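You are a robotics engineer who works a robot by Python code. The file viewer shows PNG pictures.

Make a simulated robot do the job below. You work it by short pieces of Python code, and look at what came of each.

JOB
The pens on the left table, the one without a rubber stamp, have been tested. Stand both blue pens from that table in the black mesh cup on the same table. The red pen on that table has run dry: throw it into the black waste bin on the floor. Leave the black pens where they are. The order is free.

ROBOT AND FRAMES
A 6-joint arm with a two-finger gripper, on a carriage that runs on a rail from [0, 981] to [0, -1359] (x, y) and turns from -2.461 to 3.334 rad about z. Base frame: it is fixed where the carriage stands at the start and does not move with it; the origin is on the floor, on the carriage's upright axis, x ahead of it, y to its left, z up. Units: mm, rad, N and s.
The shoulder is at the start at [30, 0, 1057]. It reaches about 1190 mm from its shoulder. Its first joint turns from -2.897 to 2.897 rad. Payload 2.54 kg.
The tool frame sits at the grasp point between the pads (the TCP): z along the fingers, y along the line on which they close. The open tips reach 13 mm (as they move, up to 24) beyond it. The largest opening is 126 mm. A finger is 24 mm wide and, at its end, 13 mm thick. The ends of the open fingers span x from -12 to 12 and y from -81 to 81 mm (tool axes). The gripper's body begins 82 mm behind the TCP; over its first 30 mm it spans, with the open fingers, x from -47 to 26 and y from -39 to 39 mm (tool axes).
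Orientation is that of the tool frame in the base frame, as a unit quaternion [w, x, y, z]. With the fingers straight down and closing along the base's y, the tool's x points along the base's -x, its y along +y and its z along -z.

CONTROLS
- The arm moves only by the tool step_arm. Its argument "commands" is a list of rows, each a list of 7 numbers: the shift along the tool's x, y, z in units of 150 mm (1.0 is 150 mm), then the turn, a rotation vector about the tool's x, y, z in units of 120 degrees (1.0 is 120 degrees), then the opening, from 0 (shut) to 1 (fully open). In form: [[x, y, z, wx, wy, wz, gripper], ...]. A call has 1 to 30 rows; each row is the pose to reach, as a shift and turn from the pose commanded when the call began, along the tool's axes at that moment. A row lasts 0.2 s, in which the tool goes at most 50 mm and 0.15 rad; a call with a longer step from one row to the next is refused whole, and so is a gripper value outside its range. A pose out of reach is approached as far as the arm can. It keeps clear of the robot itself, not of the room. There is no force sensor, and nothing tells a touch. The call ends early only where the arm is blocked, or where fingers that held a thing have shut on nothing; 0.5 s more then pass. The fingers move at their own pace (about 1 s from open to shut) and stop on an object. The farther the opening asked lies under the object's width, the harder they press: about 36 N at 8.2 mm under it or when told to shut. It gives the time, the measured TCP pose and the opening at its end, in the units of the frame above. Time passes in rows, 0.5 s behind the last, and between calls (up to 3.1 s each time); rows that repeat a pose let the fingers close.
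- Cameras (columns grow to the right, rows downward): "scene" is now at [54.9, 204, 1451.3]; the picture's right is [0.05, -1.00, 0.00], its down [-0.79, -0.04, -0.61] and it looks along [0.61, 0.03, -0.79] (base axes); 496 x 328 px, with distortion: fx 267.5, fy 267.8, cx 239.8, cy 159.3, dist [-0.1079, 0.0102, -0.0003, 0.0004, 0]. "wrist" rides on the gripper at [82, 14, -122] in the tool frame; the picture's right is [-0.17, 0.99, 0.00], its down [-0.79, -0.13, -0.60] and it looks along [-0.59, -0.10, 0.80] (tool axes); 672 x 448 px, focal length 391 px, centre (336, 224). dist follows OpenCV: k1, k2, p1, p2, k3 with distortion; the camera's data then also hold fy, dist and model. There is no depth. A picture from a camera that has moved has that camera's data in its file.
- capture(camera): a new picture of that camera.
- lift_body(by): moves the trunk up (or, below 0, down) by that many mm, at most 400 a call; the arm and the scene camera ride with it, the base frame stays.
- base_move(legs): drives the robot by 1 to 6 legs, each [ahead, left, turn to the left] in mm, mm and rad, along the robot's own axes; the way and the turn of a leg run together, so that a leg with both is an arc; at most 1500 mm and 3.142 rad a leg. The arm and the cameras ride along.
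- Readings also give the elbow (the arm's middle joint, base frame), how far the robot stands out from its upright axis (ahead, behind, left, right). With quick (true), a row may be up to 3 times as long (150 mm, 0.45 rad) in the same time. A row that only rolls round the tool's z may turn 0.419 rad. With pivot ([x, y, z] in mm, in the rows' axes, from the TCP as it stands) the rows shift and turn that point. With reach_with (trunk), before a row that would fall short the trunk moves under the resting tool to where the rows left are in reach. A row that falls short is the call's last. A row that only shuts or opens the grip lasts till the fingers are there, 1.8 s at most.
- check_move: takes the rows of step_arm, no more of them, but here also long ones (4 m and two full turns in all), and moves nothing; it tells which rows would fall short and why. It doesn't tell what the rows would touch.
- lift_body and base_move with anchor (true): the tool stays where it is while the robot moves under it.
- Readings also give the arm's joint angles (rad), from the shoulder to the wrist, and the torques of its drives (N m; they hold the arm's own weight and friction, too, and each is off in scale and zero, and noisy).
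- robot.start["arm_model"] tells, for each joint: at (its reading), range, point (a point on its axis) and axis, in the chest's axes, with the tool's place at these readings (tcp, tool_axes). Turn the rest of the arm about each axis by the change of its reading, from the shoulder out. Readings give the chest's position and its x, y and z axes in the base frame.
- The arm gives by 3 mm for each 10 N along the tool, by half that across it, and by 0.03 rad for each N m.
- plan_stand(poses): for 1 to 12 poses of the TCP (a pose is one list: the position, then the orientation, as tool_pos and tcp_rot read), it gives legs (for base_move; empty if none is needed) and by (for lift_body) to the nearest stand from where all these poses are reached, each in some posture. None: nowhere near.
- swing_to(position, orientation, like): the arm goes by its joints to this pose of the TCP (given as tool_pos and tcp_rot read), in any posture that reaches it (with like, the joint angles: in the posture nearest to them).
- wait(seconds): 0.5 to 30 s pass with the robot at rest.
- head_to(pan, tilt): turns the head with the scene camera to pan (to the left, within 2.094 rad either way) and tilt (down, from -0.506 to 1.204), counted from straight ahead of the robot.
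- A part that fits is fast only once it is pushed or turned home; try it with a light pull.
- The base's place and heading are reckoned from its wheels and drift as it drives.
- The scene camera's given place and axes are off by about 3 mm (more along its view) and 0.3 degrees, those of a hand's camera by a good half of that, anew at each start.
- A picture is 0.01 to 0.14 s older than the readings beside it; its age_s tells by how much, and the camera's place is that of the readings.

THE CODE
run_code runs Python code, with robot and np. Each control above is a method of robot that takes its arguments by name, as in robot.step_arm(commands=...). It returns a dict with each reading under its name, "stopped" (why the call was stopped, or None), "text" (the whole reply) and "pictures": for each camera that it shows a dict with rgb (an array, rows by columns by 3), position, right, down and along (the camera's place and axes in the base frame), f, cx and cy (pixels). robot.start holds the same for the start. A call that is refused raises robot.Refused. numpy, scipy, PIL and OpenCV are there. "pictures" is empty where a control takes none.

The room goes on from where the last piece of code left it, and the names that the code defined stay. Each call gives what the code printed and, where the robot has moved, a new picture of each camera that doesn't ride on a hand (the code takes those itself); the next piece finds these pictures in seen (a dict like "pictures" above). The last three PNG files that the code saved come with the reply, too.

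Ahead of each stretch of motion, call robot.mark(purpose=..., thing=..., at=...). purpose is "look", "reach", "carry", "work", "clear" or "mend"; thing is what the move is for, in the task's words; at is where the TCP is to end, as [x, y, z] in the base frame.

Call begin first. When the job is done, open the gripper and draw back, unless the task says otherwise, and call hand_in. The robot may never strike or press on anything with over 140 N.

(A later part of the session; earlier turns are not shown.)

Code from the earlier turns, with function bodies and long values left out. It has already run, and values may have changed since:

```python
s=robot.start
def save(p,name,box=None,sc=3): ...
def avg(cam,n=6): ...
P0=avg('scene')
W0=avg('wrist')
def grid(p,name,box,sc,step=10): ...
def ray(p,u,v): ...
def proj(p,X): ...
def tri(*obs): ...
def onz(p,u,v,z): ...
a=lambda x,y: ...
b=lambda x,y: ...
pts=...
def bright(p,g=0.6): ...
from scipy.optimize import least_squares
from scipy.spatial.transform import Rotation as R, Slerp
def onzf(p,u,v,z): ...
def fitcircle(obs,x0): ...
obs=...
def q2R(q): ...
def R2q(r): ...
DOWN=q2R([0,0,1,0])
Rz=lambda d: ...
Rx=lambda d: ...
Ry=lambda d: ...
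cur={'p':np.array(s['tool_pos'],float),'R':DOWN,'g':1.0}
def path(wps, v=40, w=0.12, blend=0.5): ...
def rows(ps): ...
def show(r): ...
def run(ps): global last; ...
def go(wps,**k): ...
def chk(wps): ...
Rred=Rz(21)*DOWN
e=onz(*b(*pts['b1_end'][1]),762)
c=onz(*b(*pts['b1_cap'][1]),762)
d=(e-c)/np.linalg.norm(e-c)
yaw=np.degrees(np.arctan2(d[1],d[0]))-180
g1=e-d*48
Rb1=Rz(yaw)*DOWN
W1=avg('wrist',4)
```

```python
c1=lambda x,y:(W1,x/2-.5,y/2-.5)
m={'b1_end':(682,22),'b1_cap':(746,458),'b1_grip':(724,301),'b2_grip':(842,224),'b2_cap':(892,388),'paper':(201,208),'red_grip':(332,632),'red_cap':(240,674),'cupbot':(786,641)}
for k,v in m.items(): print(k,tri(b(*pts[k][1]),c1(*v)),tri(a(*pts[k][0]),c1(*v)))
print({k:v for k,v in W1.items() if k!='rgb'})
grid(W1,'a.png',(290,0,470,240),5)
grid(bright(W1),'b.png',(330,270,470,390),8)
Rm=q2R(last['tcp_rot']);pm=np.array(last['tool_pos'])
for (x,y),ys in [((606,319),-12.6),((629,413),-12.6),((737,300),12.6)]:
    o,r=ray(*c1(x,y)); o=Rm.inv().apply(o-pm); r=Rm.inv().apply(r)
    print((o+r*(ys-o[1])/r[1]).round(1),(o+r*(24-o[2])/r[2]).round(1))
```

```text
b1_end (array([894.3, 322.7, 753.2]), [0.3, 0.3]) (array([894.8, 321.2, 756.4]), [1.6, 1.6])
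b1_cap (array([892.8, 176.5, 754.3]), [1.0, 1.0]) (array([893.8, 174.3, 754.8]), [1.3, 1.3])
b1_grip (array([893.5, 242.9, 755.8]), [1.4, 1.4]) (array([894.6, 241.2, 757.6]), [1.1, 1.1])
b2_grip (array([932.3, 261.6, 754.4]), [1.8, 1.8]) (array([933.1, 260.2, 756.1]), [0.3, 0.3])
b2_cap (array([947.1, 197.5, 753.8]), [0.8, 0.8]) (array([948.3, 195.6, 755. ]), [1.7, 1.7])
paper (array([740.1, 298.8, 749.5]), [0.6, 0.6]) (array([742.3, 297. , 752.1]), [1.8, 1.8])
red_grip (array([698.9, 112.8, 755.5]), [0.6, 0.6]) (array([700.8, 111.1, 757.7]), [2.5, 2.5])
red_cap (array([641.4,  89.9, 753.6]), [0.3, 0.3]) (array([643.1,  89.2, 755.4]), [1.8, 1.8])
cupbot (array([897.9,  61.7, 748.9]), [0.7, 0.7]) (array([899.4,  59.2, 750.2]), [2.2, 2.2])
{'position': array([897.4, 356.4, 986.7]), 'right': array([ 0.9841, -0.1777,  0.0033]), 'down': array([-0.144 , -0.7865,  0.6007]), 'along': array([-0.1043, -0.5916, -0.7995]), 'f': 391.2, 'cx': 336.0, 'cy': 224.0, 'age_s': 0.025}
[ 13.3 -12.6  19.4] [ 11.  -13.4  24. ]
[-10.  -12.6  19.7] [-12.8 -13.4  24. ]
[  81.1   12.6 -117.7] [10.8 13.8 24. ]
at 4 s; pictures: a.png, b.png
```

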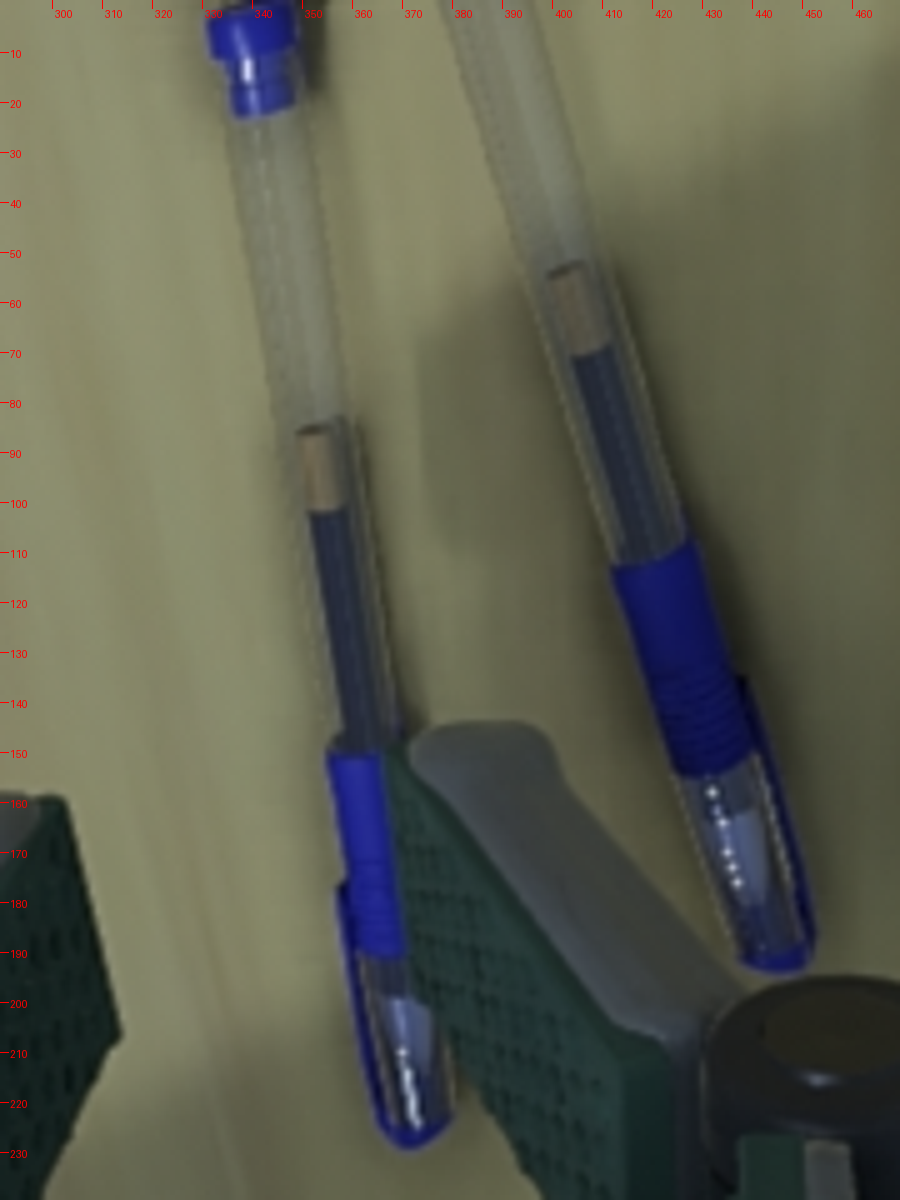

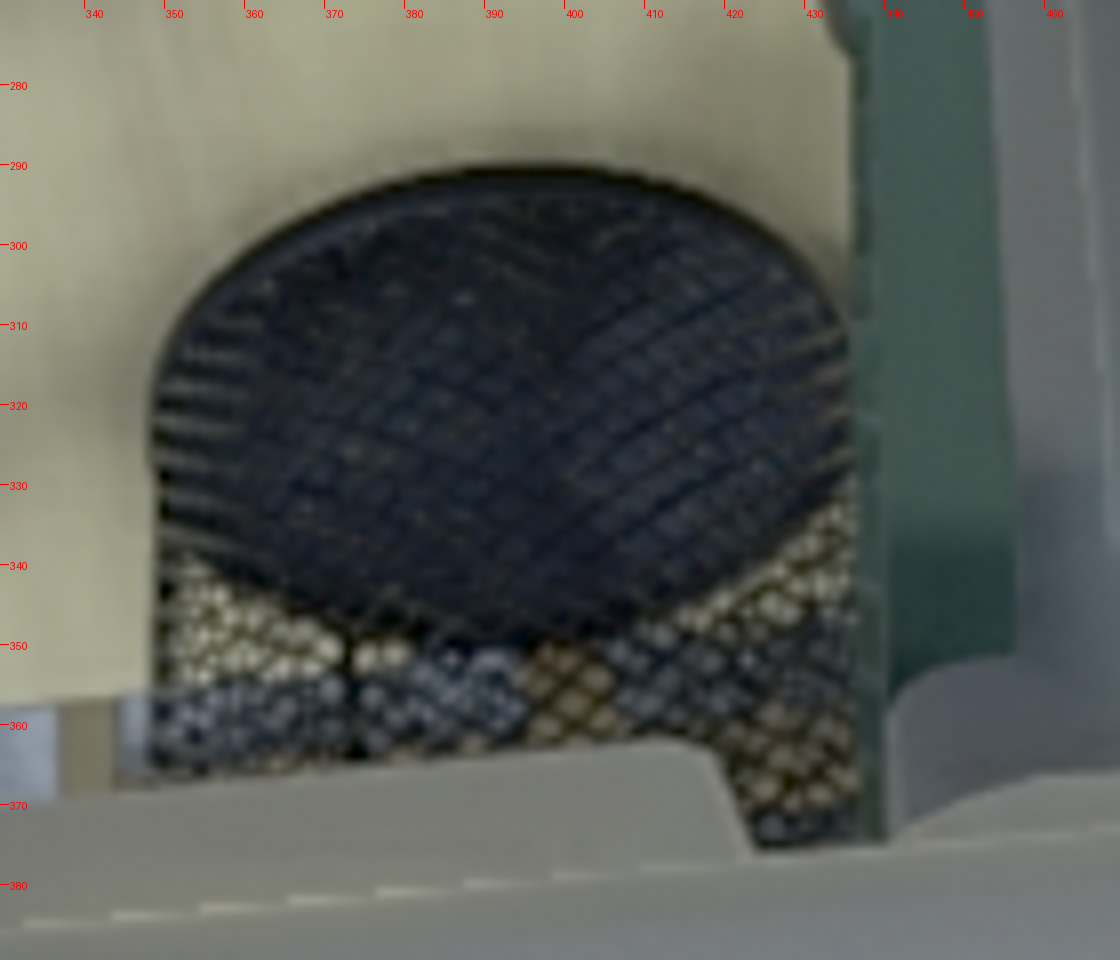

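```python
cb=lambda x,y:(W1,330+x/8-.5,270+y/8-.5)
obs=[cb(*t) for t in [(530,163),(300,220),(180,320),(150,420),(720,208),(830,305),(520,645),(300,600),(720,585)]]+[b(*t) for t in [(445,709),(340,760),(560,755),(470,900),(360,865),(550,872)]]
print('cup bottom',fitcircle(obs,[898,60,750,35]))
rim=[b(*t) for t in [(258,1022),(580,1045),(420,925),(430,1140),(300,958),(545,975),(305,1100),(535,1110)]]
for z in (840,845,850,855):
    r=least_squares(lambda x:[np.linalg.norm(onzf(*o,z)[:2]-x[:2])-x[2] for o in rim],[898,60,40]);print(z,r.x.round(1))
ca=lambda x,y:(W1,290+x/5-.5,y/5-.5)
for t in [(252,5),(263,115),(328,510),(365,750),(410,1140),(487,5),(592,352),(655,555),(775,965)]: print(onz(*ca(*t),755))
Rb1=Rz(-90.6)*DOWN
robot.mark(purpose='reach',thing='nearer blue pen',at=[894.,279.,775.5])
go([((894,279,815),Rb1,20/126,20),((894,279,790),Rb1,20/126,15)])
W2=avg('wrist',4); save(W2,'a.png',None,2)
```

```text
cup bottom (array([896.7,  63. , 752.4,  41.2]), array([ 0.8, -0.4, -1. , -1.7, -0. , -0.3,  2.8, -1.2,  2.6,  2.4, -1.5,
        1.8, -1. , -2.2, -0.8]))
840 [899.2  61.6  45.7]
845 [893.4  63.6  45.2]
850 [887.7  65.6  44.7]
855 [882.   67.6  44.2]
[894.9 327.2 755. ]
[894.3 316.9 755. ]
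[894.8 273.3 755. ]
[894.8 241.3 755. ]
[892.6 177.  755. ]
[918.9 322.9 755. ]
[927.2 286.  755. ]
[933.1 260.7 755. ]
[946.7 198.4 755. ]
{'stopped': None, 'clock': 6.2, 'tool_pos': [894.7, 276.5, 790.5], 'tcp_rot': [0.002, 0.712, 0.703, 0.0], 'grip_width': 17.5, 'joint angles': [-0.312, 1.271, 0.0, 1.977, -0.005, 1.569, 1.895], 'joint torques': [0.95, -44.3, 1.03, -14.77, 0.16, 0.12, 0.05], 'chest position': [-0.1, 0.3, 1056.0]}
at 6 s; pictures: scene, a.png
```

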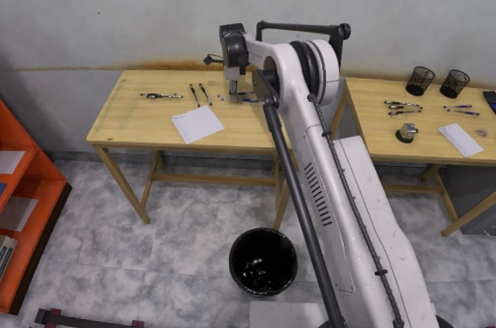

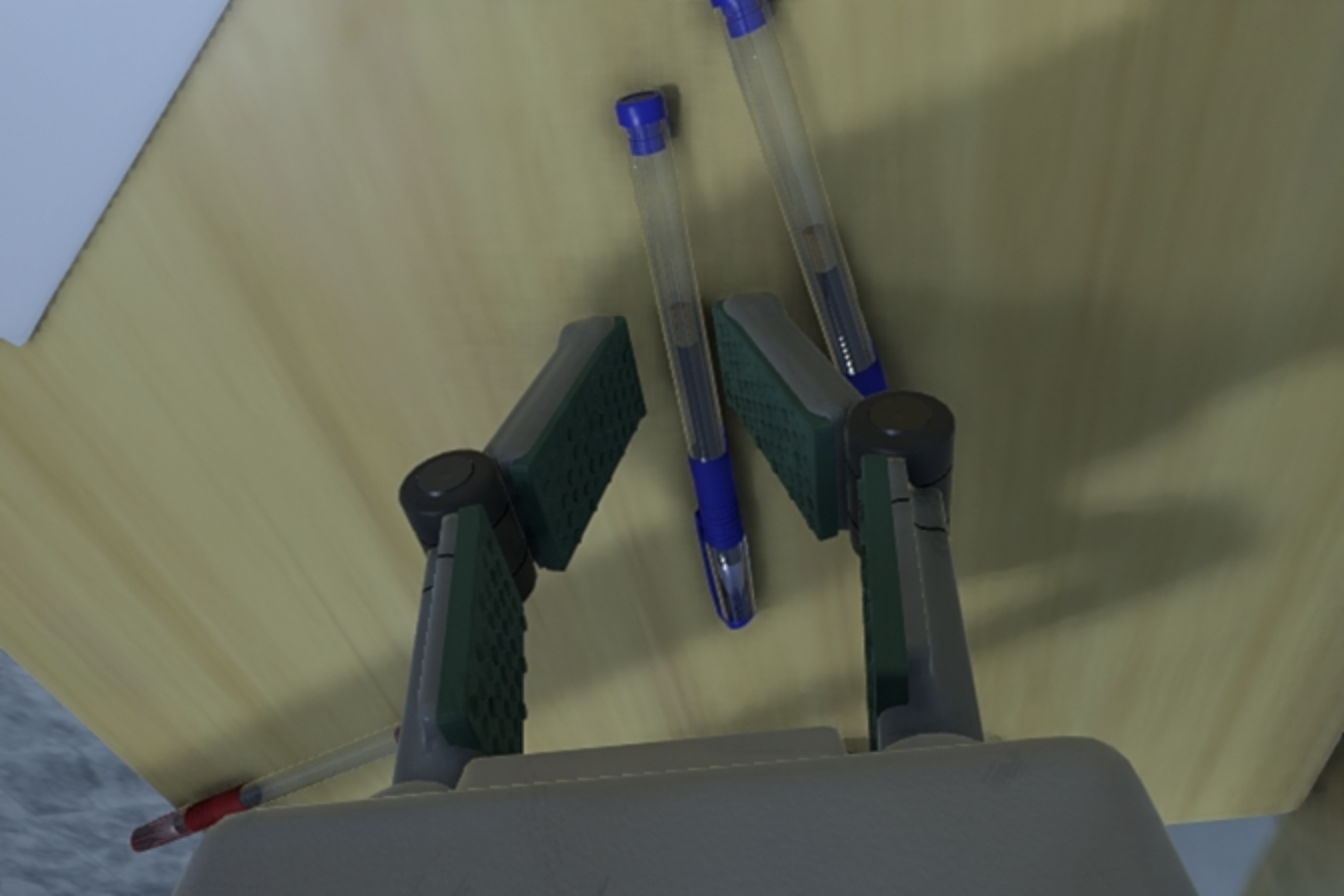

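```python
c2=lambda x,y:(W2,x/2-.5,y/2-.5)
print(tri(ca(328,510),c2(688,347)),tri(ca(592,352),c2(826,270)),tri(ca(410,1148),c2(738,629)),tri(c1(201,208),c2(22,347)),tri(ca(263,115),c2(649,154)))
for t in [(640,100),(688,347),(710,458),(738,625)]: print(onz(*c2(*t),755))
print(tri(b(*pts['paper'][1]),c2(22,347)))
print({k:v for k,v in W2.items() if k!='rgb'})
```

```text
(array([895.7, 271.9, 751.7]), [1.0, 1.0]) (array([928.4, 285.2, 752.2]), [0.8, 0.8]) (array([893.9, 174.7, 754.5]), [1.5, 1.5]) (array([736.4, 296.5, 743.5]), [0.3, 0.3]) (array([895. , 314.8, 745.8]), [0.9, 0.9])
[896.7 326.9 755. ]
[896.8 273.3 755. ]
[896.9 240.9 755. ]
[895.7 176.8 755. ]
(array([741. , 298.8, 748.1]), [0.8, 0.8])
{'position': array([908.5, 360.9, 911.5]), 'right': array([ 0.9839, -0.1783,  0.0044]), 'down': array([-0.1453, -0.7869,  0.5996]), 'along': array([-0.1035, -0.5906, -0.8002]), 'f': 391.2, 'cx': 336.0, 'cy': 224.0, 'age_s': 0.025}
at 6 s; pictures: none, as the robot has not moved
```

```python
pg=np.array([895.5,279,774.])
ps=path([(pg,Rb1,20/126,10)]); ps+=[(pg,Rb1,0.)]
run(ps)
W3=avg('wrist',2); save(W3,'a.png',None,2)
```

```text
{'stopped': None, 'clock': 8.1, 'tool_pos': [894.4, 277.6, 773.5], 'tcp_rot': [0.002, 0.712, 0.703, 0.0], 'grip_width': 8.2, 'joint angles': [-0.312, 1.295, 0.0, 1.99, -0.005, 1.567, 1.895], 'joint torques': [1.6, -44.61, 1.07, -14.75, 0.09, 0.2, 0.11], 'chest position': [-0.1, 0.3, 1056.0]}
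at 8 s; pictures: scene, a.png
```

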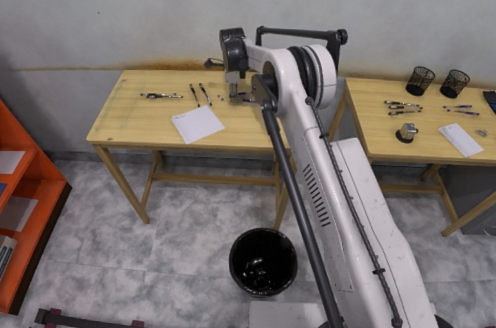

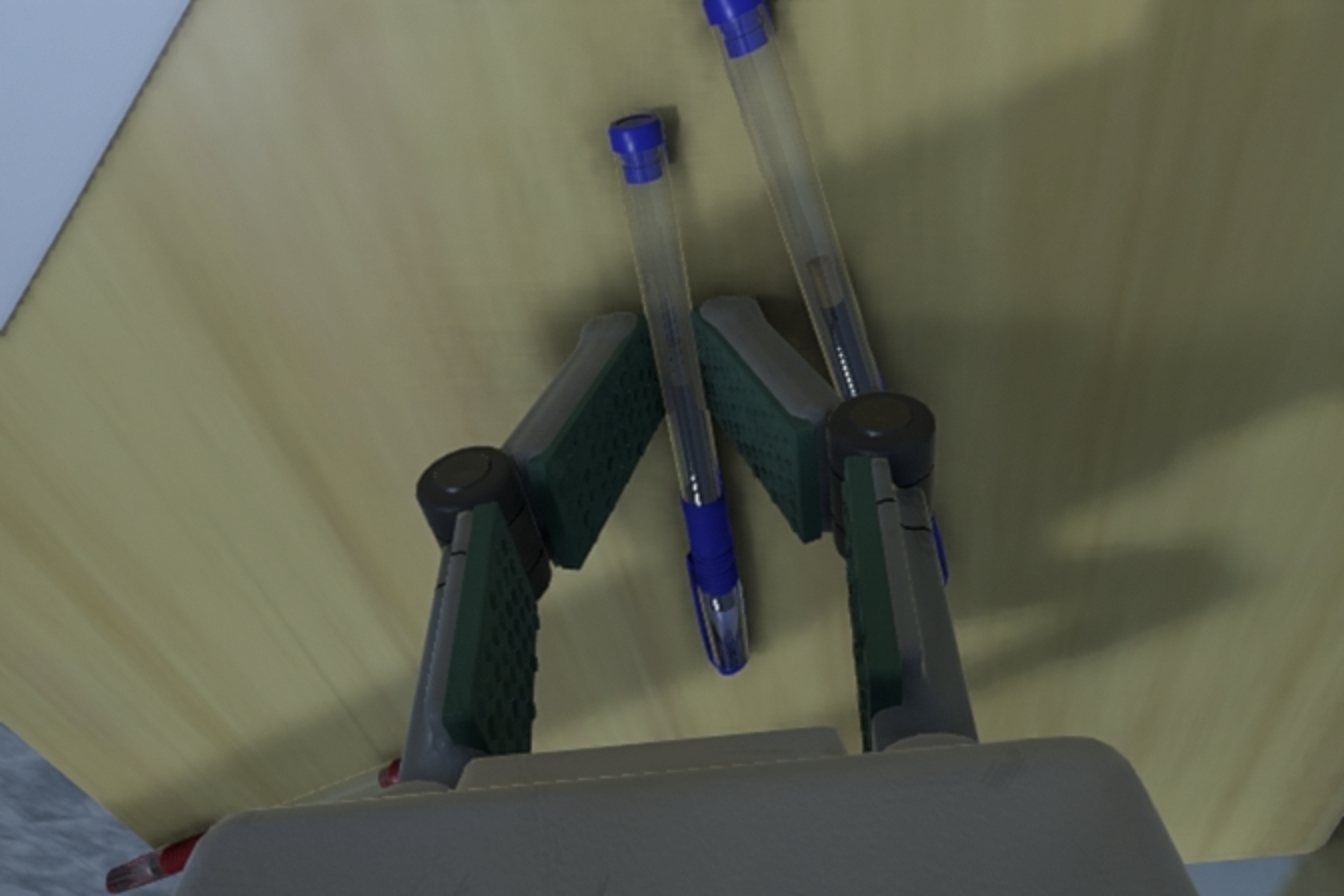

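```python
tipT=np.array([-102,0,19.5])
def Rc(th): return Rx(th)*Rz(-90)*DOWN
def attip(t,Rr): return np.array(t,float)-Rr.apply(tipT)
cup=np.array([897.,63.])
over=attip([cup[0]+11,cup[1]+6,868],Rc(72)); fin=attip([cup[0]+11,cup[1]-20,757],Rc(70))
ps=path([((895.5,279,825),Rb1,0,25),((900,205,950),Rc(42),0),(over,Rc(72),0,30)])
for p_,r_,g_ in ps: print(p_.round(),(p_+r_.apply(tipT)).round())
print(robot.check_move(commands=rows(ps+[(fin,Rc(70),0)]))['text'])
robot.mark(purpose='carry',thing='blue pen into the black mesh cup',at=[float(x) for x in fin])
run(ps)
W4=avg('wrist',3); save(W4,'a.png',None,2); P4=avg('scene',3); grid(P4,'b.png',(220,10,380,130),8)
```

```text
[896. 279. 780.] [894. 177. 761.]
[896. 279. 797.] [894. 177. 778.]
[896. 277. 821.] [895. 175. 799.]
[896. 269. 842.] [895. 169. 812.]
[897. 257. 862.] [896. 162. 821.]
[898. 246. 882.] [897. 155. 830.]
[898. 234. 901.] [898. 150. 840.]
[899. 222. 921.] [899. 146. 850.]
[900. 209. 940.] [900. 142. 860.]
[901. 189. 952.] [901. 132. 865.]
[903. 163. 957.] [903. 116. 865.]
[905. 136. 962.] [905. 100. 864.]
[906. 108. 967.] [906.  84. 866.]
[908.  89. 970.] [908.  73. 867.]
[908.  82. 971.] [908.  69. 868.]
every row is in reach
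{'stopped': None, 'clock': 11.6, 'tool_pos': [910.2, 80.9, 972.5], 'tcp_rot': [-0.417, 0.571, 0.572, 0.415], 'grip_width': 8.2, 'joint angles': [0.162, 1.204, 0.0, 2.004, 1.253, 1.728, 1.52], 'joint torques': [1.28, -42.79, 0.91, -14.6, 1.48, 0.25, 0.18], 'chest position': [-0.2, 0.3, 1056.0]}
at 12 s; pictures: scene, a.png, b.png
```

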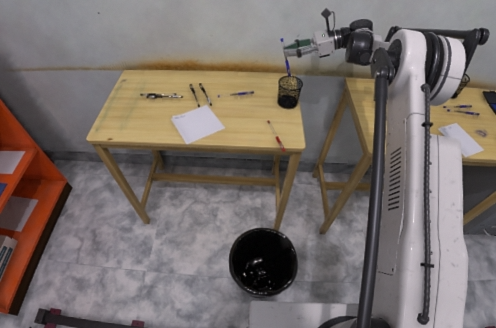

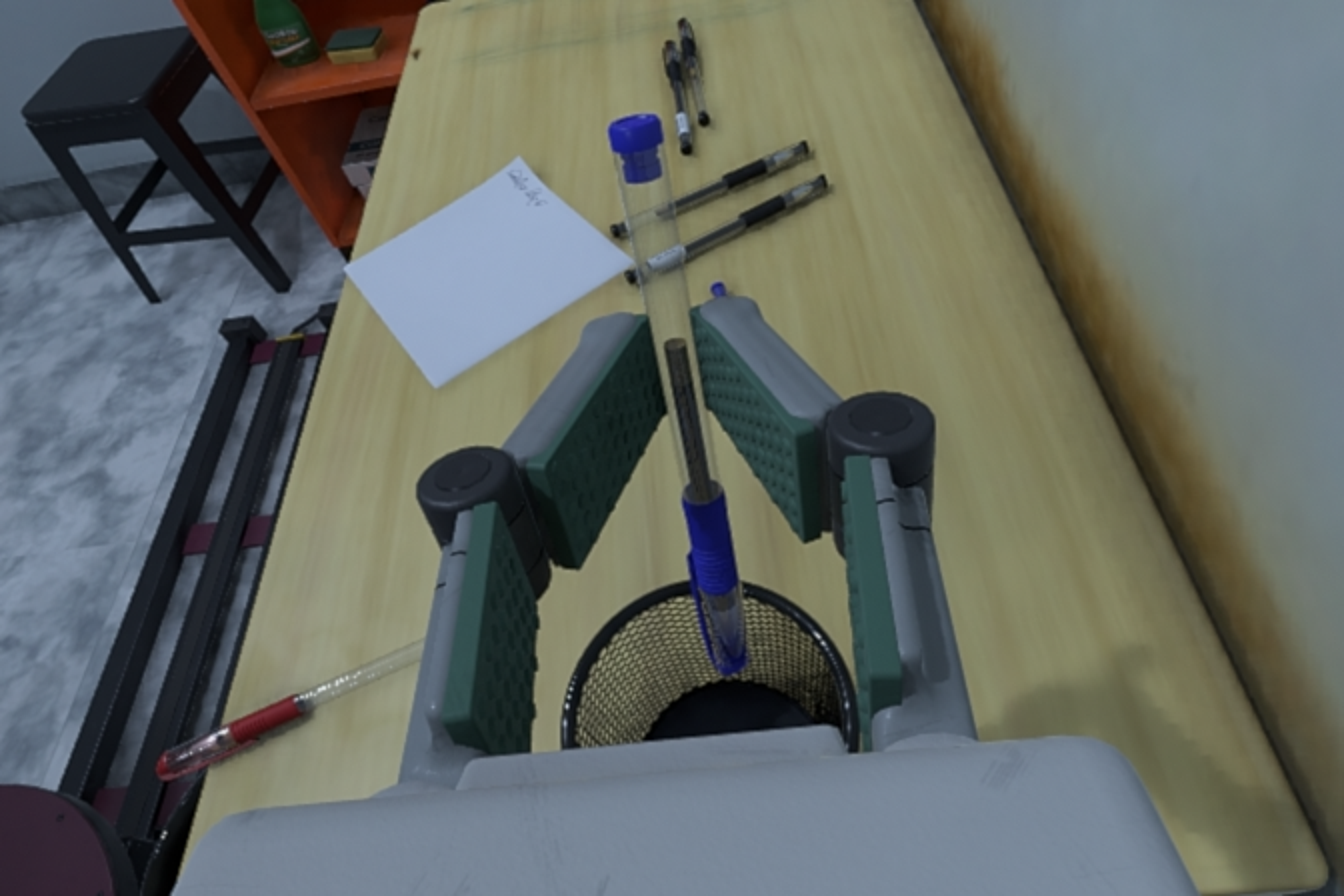

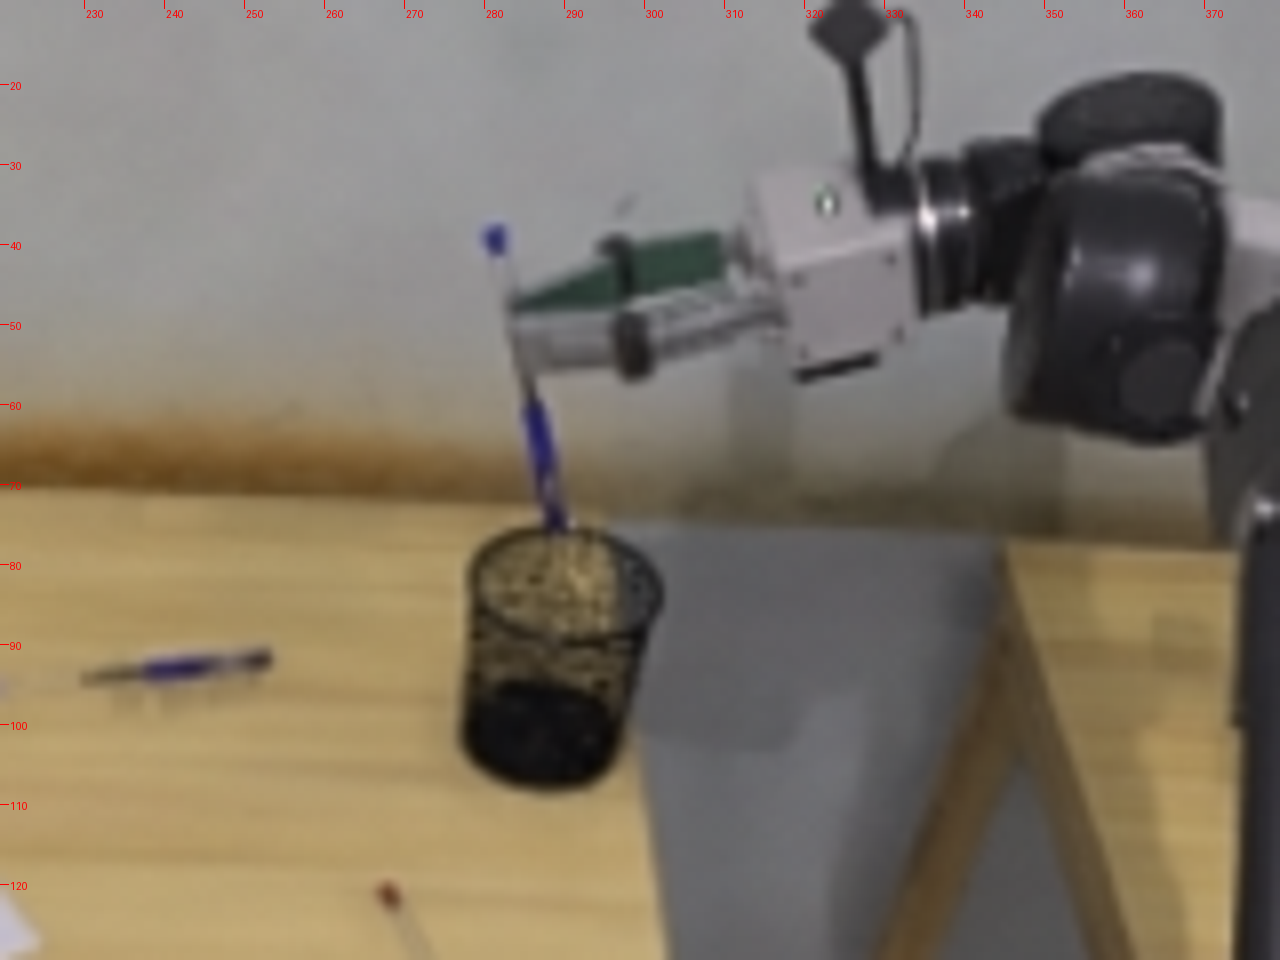

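```python
c4=lambda x,y:(W4,x/2-.5,y/2-.5)
r4=[c4(*t) for t in [(560,730),(580,660),(630,603),(680,581),(760,585),(820,622),(850,680)]]
print(fitcircle(rim+r4,[897,63,843,45]))
r=least_squares(lambda x:[np.linalg.norm(onzf(*o,843)[:2]-x[:2])-x[2] for o in r4],[898,60,40]);print(r.x.round(1))
print(tri(c1(201,208),c4(436,388)),tri(c1(332,632),c4(299,705)))
Rm=q2R(last['tcp_rot']);pm=np.array(last['tool_pos'])
print(proj(W4,pm+Rm.apply(tipT))*2, (proj(P4,pm+Rm.apply(tipT))-[220,10]+.5)*8)
print(tri(c4(729,673),(P4,220+556/8-.5,10+530/8-.5)),pm+Rm.apply(tipT),fin)
```

```text
(array([897.4,  63.4, 842.1,  46.2]), array([ 0.5, -1.6,  0.6, -0.3, -0.2, -1.6, -0.5, -2.2,  0. , -0.2,  0.6,
        1.1,  1.4,  1.9,  0.6]))
[898.1  63.9  46.3]
(array([741.7, 298.9, 752.5]), [0.5, 0.5]) (array([700.2, 112.8, 756. ]), [0.6, 0.6])
[[733.72489926 666.20095136]] [[551.65818736 525.4251751 ]]
(array([908.1,  66.5, 868.6]), [0.4, 0.4]) [910.08598163  68.10991075 869.44345913] [908.          59.56204851 859.51804012]
at 12 s; pictures: none, as the robot has not moved
```

```python
go([(fin,Rc(70),0,22)])
robot.mark(purpose='clear',thing='blue pen in the black mesh cup',at=[float(x) for x in fin])
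run([(fin,Rc(70),26/126)])
W5=avg('wrist',3); save(W5,'a.png',None,2); P5=avg('scene',3); grid(P5,'b.png',(220,10,380,130),8)
```

```text
{'stopped': None, 'clock': 13.6, 'tool_pos': [909.4, 58.8, 858.9], 'tcp_rot': [-0.406, 0.578, 0.579, 0.406], 'grip_width': 8.2, 'joint angles': [0.183, 1.367, 0.0, 2.1, 1.216, 1.745, 1.506], 'joint torques': [0.26, -43.72, 0.51, -14.0, 1.38, 0.33, 0.12], 'chest position': [-0.0, 0.3, 1056.0]}
{'stopped': None, 'clock': 14.1, 'tool_pos': [909.4, 58.9, 859.0], 'tcp_rot': [-0.406, 0.578, 0.579, 0.406], 'grip_width': 24.7, 'joint angles': [0.183, 1.367, 0.0, 2.1, 1.216, 1.745, 1.506], 'joint torques': [0.83, -44.4, 0.44, -14.01, 1.5, 0.3, 0.07], 'chest position': [-0.1, 0.3, 1056.0]}
at 14 s; pictures: scene, a.png, b.png
```

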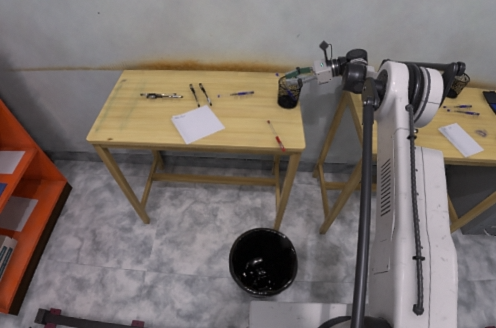

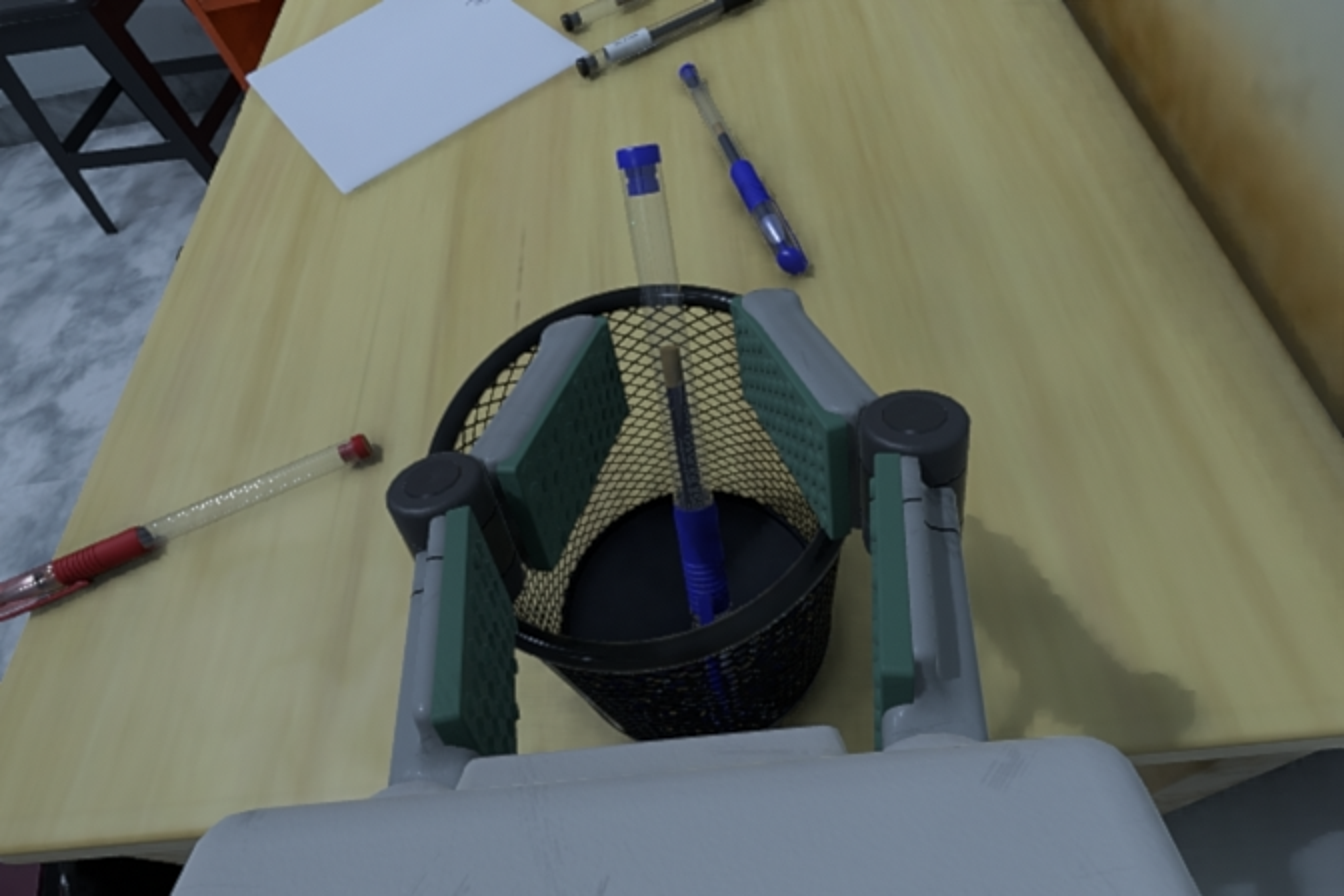

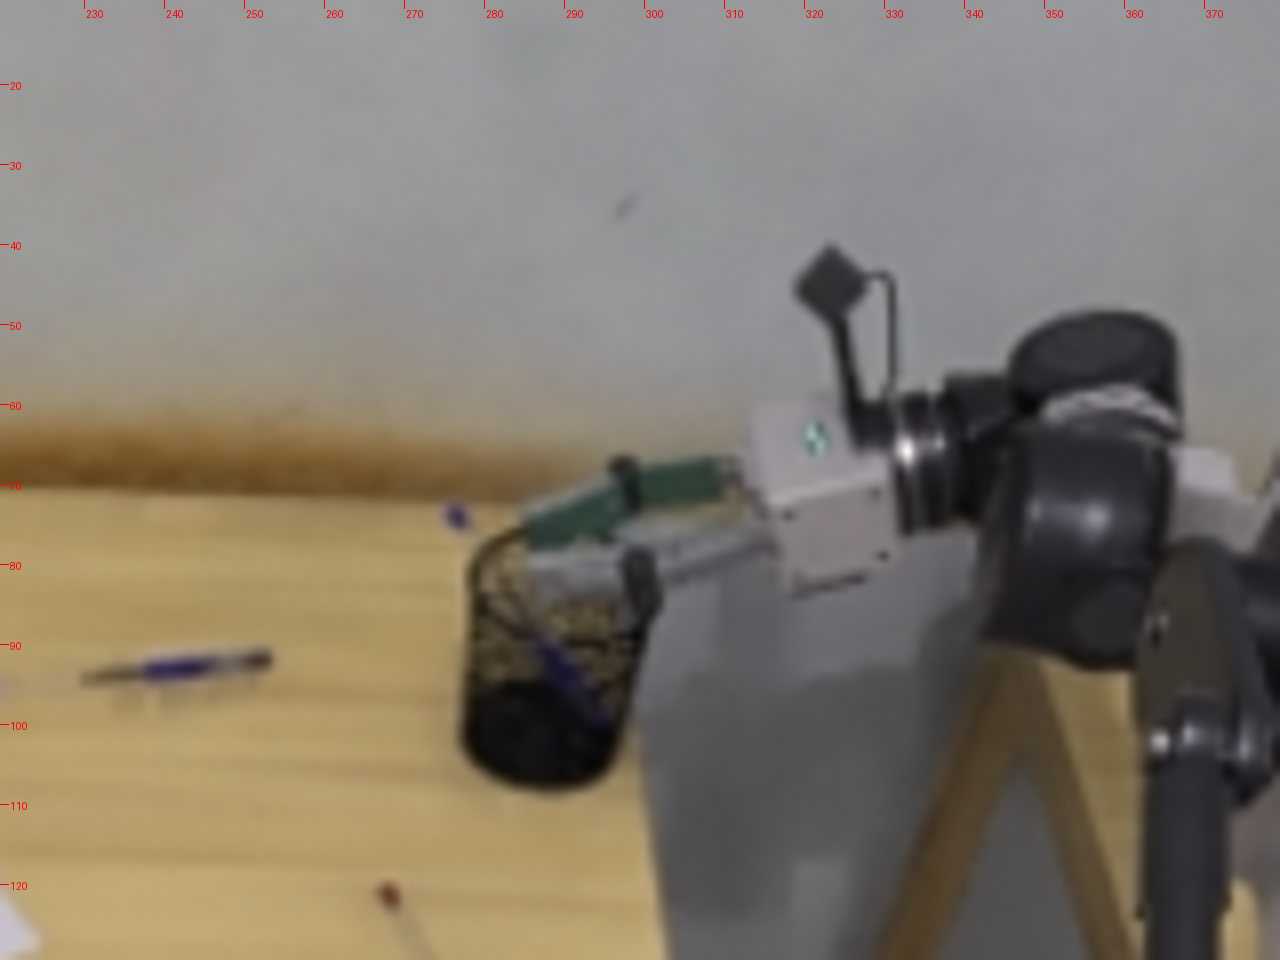

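```python
c5=lambda x,y:(W5,x/2-.5,y/2-.5)
print('b2',onz(*c5(689,73),755),onz(*c5(741,167),755),onz(*c5(794,263),755))
print('top of pen 1',tri(c5(638,157),(P5,220+457/8-.5,10+516/8-.5)))
print('red',onz(*c5(362,446),755),onz(*c5(143,540),755),onz(*c4(160,768),755))
Rb2=Rz(-77.5)*DOWN; pg2=np.array([926,297,774.])
ps=path([((908,52,915),Rc(66),26/126,25),((915,160,955),Rz(5)*Rc(35),26/126),((926,297,870),Rb2,26/126),((926,297,795),Rb2,26/126,25)])
print(len(ps),robot.check_move(commands=rows(ps+[(pg2,Rb2,0)]))['text'])
```

```text
b2 [915.3 343.3 755. ] [933.2 264.7 755. ] [947.5 201.3 755. ]
top of pen 1 (array([905.9, 113.4, 876.2]), [0.9, 0.9])
red [778.7 141.5 755. ] [699.9 113.  755. ] [638.4  90.6 755. ]
18 every row is in reach
at 14 s; pictures: scene
```

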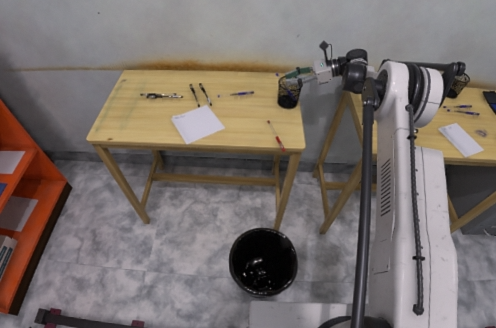

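```python
robot.mark(purpose='reach',thing='second blue pen',at=[float(x) for x in pg2])
run(ps)
W6=avg('wrist',3); save(W6,'a.png',None,2)
```

```text
{'stopped': None, 'clock': 18.3, 'tool_pos': [926.9, 296.8, 795.0], 'tcp_rot': [-0.002, 0.626, 0.78, 0.001], 'grip_width': 24.7, 'joint angles': [-0.318, 1.424, 0.0, 1.796, 0.003, 1.571, 1.67], 'joint torques': [0.75, -46.04, 0.45, -15.27, 0.19, 0.13, 0.16], 'chest position': [-0.2, 0.3, 1056.1]}
at 18 s; pictures: scene, a.png
```

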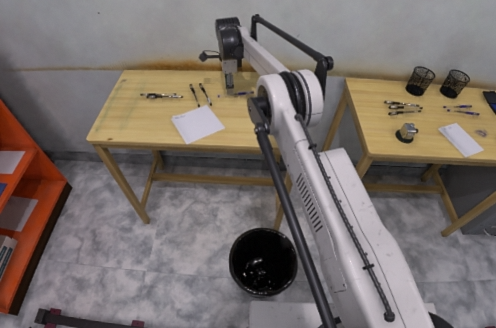

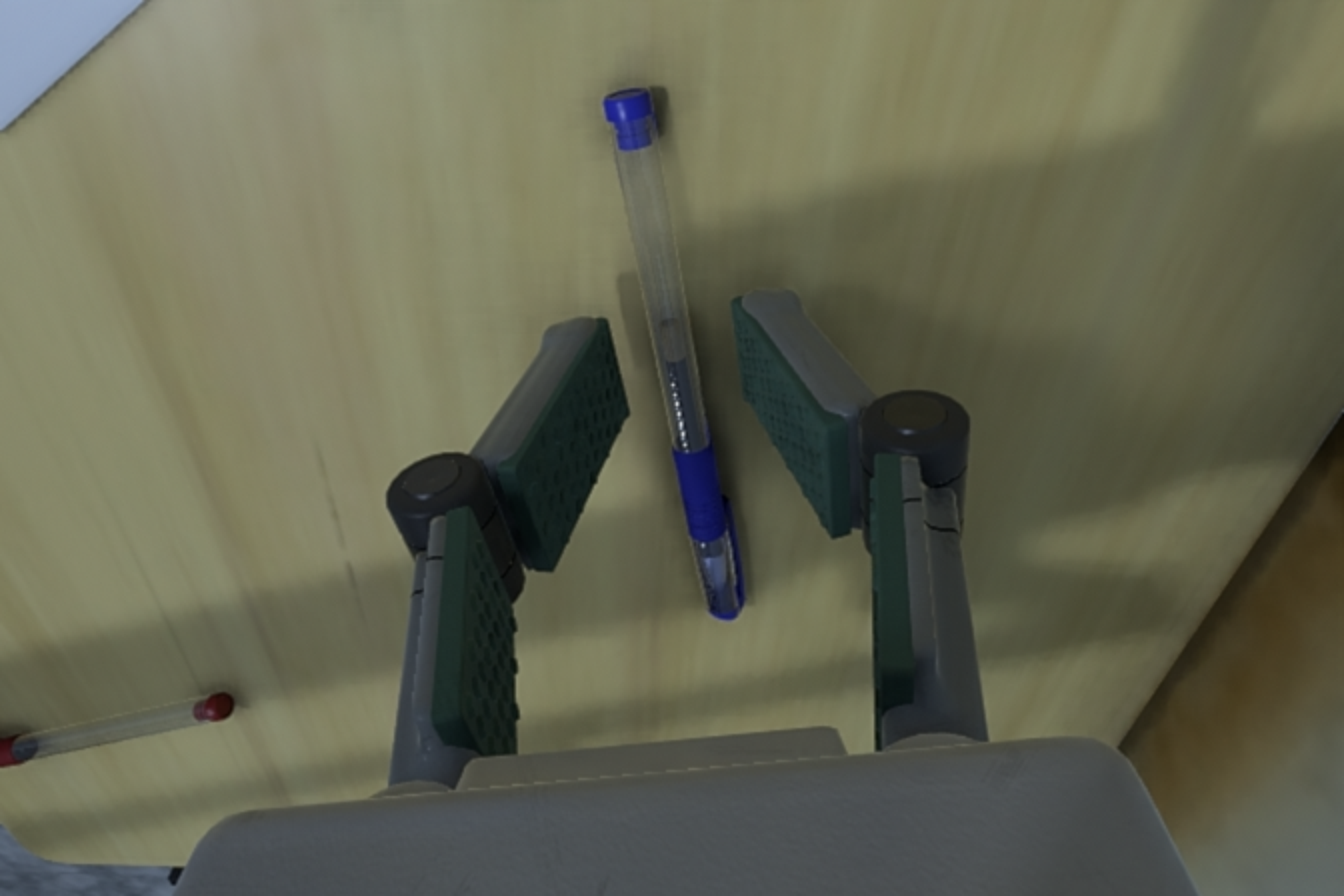

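```python
pg2=np.array([925.5,297,774.])
ps=path([(pg2,Rb2,26/126,12)]); ps+=[(pg2,Rb2,0.)]
r=run(ps)
assert 6<r['grip_width']<11
over=attip([cup[0]-12,cup[1]+4,885],Rc(72)); fin=attip([cup[0]-12,cup[1]-22,757],Rc(71))
ps=path([((925.5,297,835),Rb2,0,25),((900,205,985),Rz(5)*Rc(42),0),(over,Rc(72),0,30)])
for p_,r_,g_ in ps: print(p_.round(),(p_+r_.apply(tipT)).round())
t=robot.check_move(commands=rows(ps+[(fin,Rc(71),0)]))['text'];print(t); assert 'every row' in t
robot.mark(purpose='carry',thing='second blue pen into the black mesh cup',at=[float(x) for x in fin])
run(ps)
W7=avg('wrist',3); save(W7,'a.png',None,2); P7=avg('scene',3); grid(P7,'b.png',(220,10,380,130),8)
```

```text
{'stopped': None, 'clock': 20.2, 'tool_pos': [925.9, 297.0, 774.8], 'tcp_rot': [-0.002, 0.626, 0.78, 0.001], 'grip_width': 8.0, 'joint angles': [-0.318, 1.447, 0.0, 1.822, 0.003, 1.571, 1.67], 'joint torques': [1.3, -46.38, 0.8, -15.48, 0.18, 0.17, 0.07], 'chest position': [-0.1, 0.3, 1056.0]}
[926. 297. 780.] [948. 197. 760.]
[926. 297. 796.] [948. 197. 777.]
[925. 296. 820.] [947. 197. 800.]
[924. 290. 843.] [945. 192. 818.]
[920. 278. 866.] [939. 182. 831.]
[916. 264. 888.] [933. 172. 843.]
[913. 250. 911.] [926. 163. 856.]
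[909. 236. 934.] [920. 156. 869.]
[905. 222. 957.] [914. 149. 883.]
[901. 206. 976.] [907. 142. 895.]
[898. 184. 985.] [902. 129. 897.]
[894. 158. 986.] [897. 113. 893.]
[891. 132. 987.] [893.  97. 889.]
[888. 105. 987.] [889.  81. 886.]
[886.  87. 988.] [886.  71. 885.]
[885.  80. 988.] [885.  67. 885.]
every row is in reach
{'stopped': 'stopped in row 8: the held thing left the tool; the commanded pose is now the measured one', 'clock': 22.2, 'tool_pos': [911.5, 242.2, 924.2], 'tcp_rot': [-0.158, 0.64, 0.738, 0.145], 'grip_width': 0.0, 'joint angles': [-0.159, 1.134, 0.0, 1.833, 0.433, 1.553, 1.581], 'joint torques': [1.18, -44.33, 0.74, -15.54, 0.73, 0.29, 0.09], 'chest position': [0.2, 0.4, 1056.0]}
SHORT 176.3355053342233 clock: 22.2
tool_pos: [911.5, 242.2, 924.2]
tcp_rot: [-0.158, 0.64, 0.738, 0.145]
grip_width: 0.0
joint angles: [-0.159, 1.134, 0.0, 1.833, 0.433, 1.553, 1.581]
joint torques: [1.18, -44.33, 0.74, -15.54, 0.73, 0.29, 0.09]
elbow: [428.2, 63.8, 1244.5]
joints allow a turn about the tool's z of: [1.396, -4.538]
trunk travel left (down, up): [-277.0, 213.0]
robot x, y, heading: [4.6, 0.7, 0.005]
stands out: [968.0, 238.0, 1211.0, 1589.0]
chest position: [0.2, 0.4, 1056.0]
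chest axes: [[1.0, 0.0001, -0.0003], [-0.0001, 1.0, -0.0001], [0.0003, 0.0001, 1.0]]
head pan, tilt: [0.052, 0.911]
stopped in row 8: the held thing left the tool; the commanded pose is now the measured one
Traceback (most recent call last):
  File "code17", line 11, in <module>
    run(ps)
    ~~~^^^^
  File "code5", line 41, in run
    print('SHORT',e,r['text']); cur.update(p=np.array(r['tool_pos']),R=q2R(r['tcp_rot']),g=c[-1][2]); raise RuntimeError('short')
                                                                                                      ^^^^^^^^^^^^^^^^^^^^^^^^^^^
RuntimeError: short
at 22 s; pictures: scene
```

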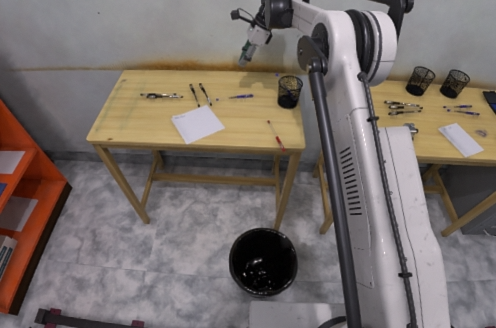

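```python
W7=avg('wrist',3); save(W7,'a.png',None,2); P7=avg('scene',4); grid(P7,'b.png',(170,40,330,160),8)
```

```text
at 22 s; pictures: a.png, b.png
```

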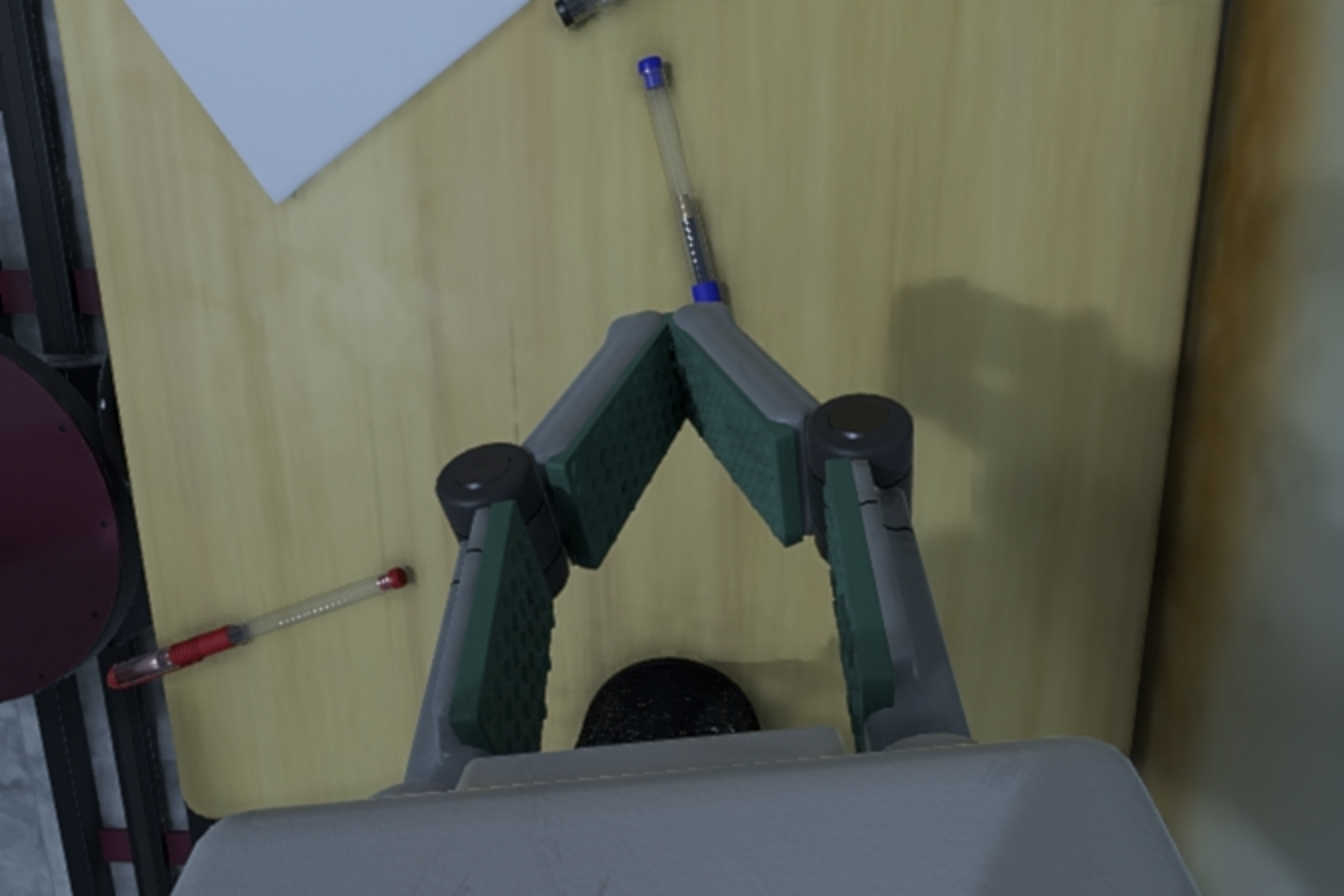

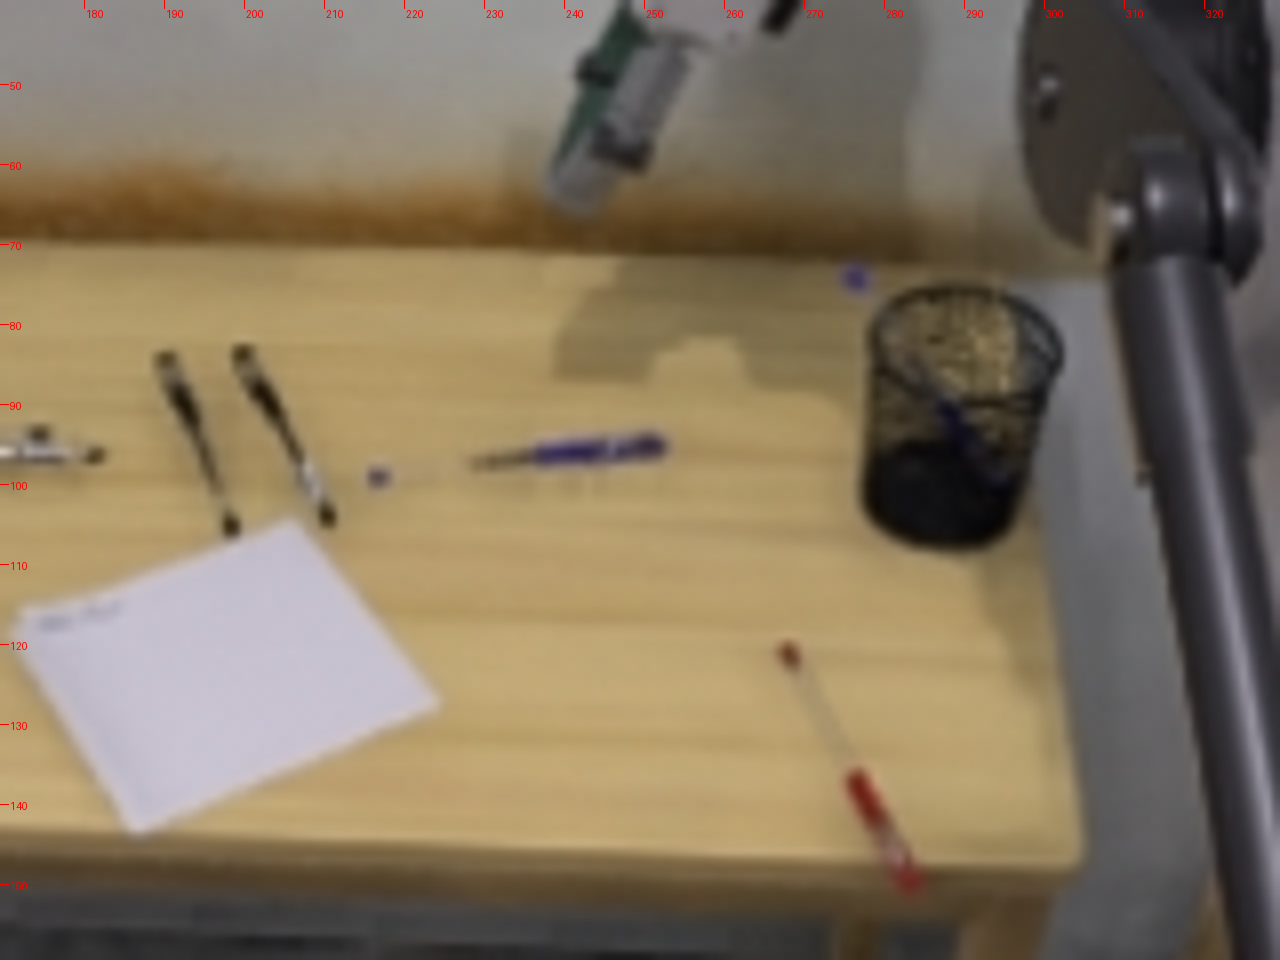

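```python
c7=lambda x,y:(W7,x/2-.5,y/2-.5)
e=onzf(*c7(650,60),755); g=onzf(*c7(706,288),755); print(e,g,onz(P7,170+378/8-.5,40+477/8-.5,755),onz(P7,170+667/8-.5,40+445/8-.5,755))
d=(e-g)/np.linalg.norm(e-g); yaw=np.degrees(np.arctan2(d[1],d[0]))-180
Rb2=Rz(yaw)*DOWN; pg2=e-d*50; pg2[2]=771.5; print(yaw,pg2)
robot.mark(purpose='mend',thing='second blue pen, slipped back onto the table',at=[float(x) for x in pg2])
go([((pg2[0],pg2[1],840),Rb2,26/126,30),((pg2[0],pg2[1],792),Rb2,26/126,22)])
W8=avg('wrist',3); save(W8,'a.png',None,2)
```

```text
[892.72838711 348.08712839 755.        ] [913.65850504 264.60139602 755.        ] [895.7 341.2 755. ] [928.5 196.7 755. ]
-75.92585685841105 [904.88725191 299.58803555 771.5       ]
{'stopped': None, 'clock': 24.4, 'tool_pos': [902.6, 299.3, 792.8], 'tcp_rot': [0.0, 0.615, 0.789, 0.001], 'grip_width': 23.5, 'joint angles': [-0.33, 1.323, 0.0, 1.913, 0.0, 1.569, 1.655], 'joint torques': [1.46, -44.86, 0.39, -15.78, 0.16, 0.29, 0.11], 'chest position': [-0.1, 0.3, 1056.1]}
at 24 s; pictures: scene, a.png
```

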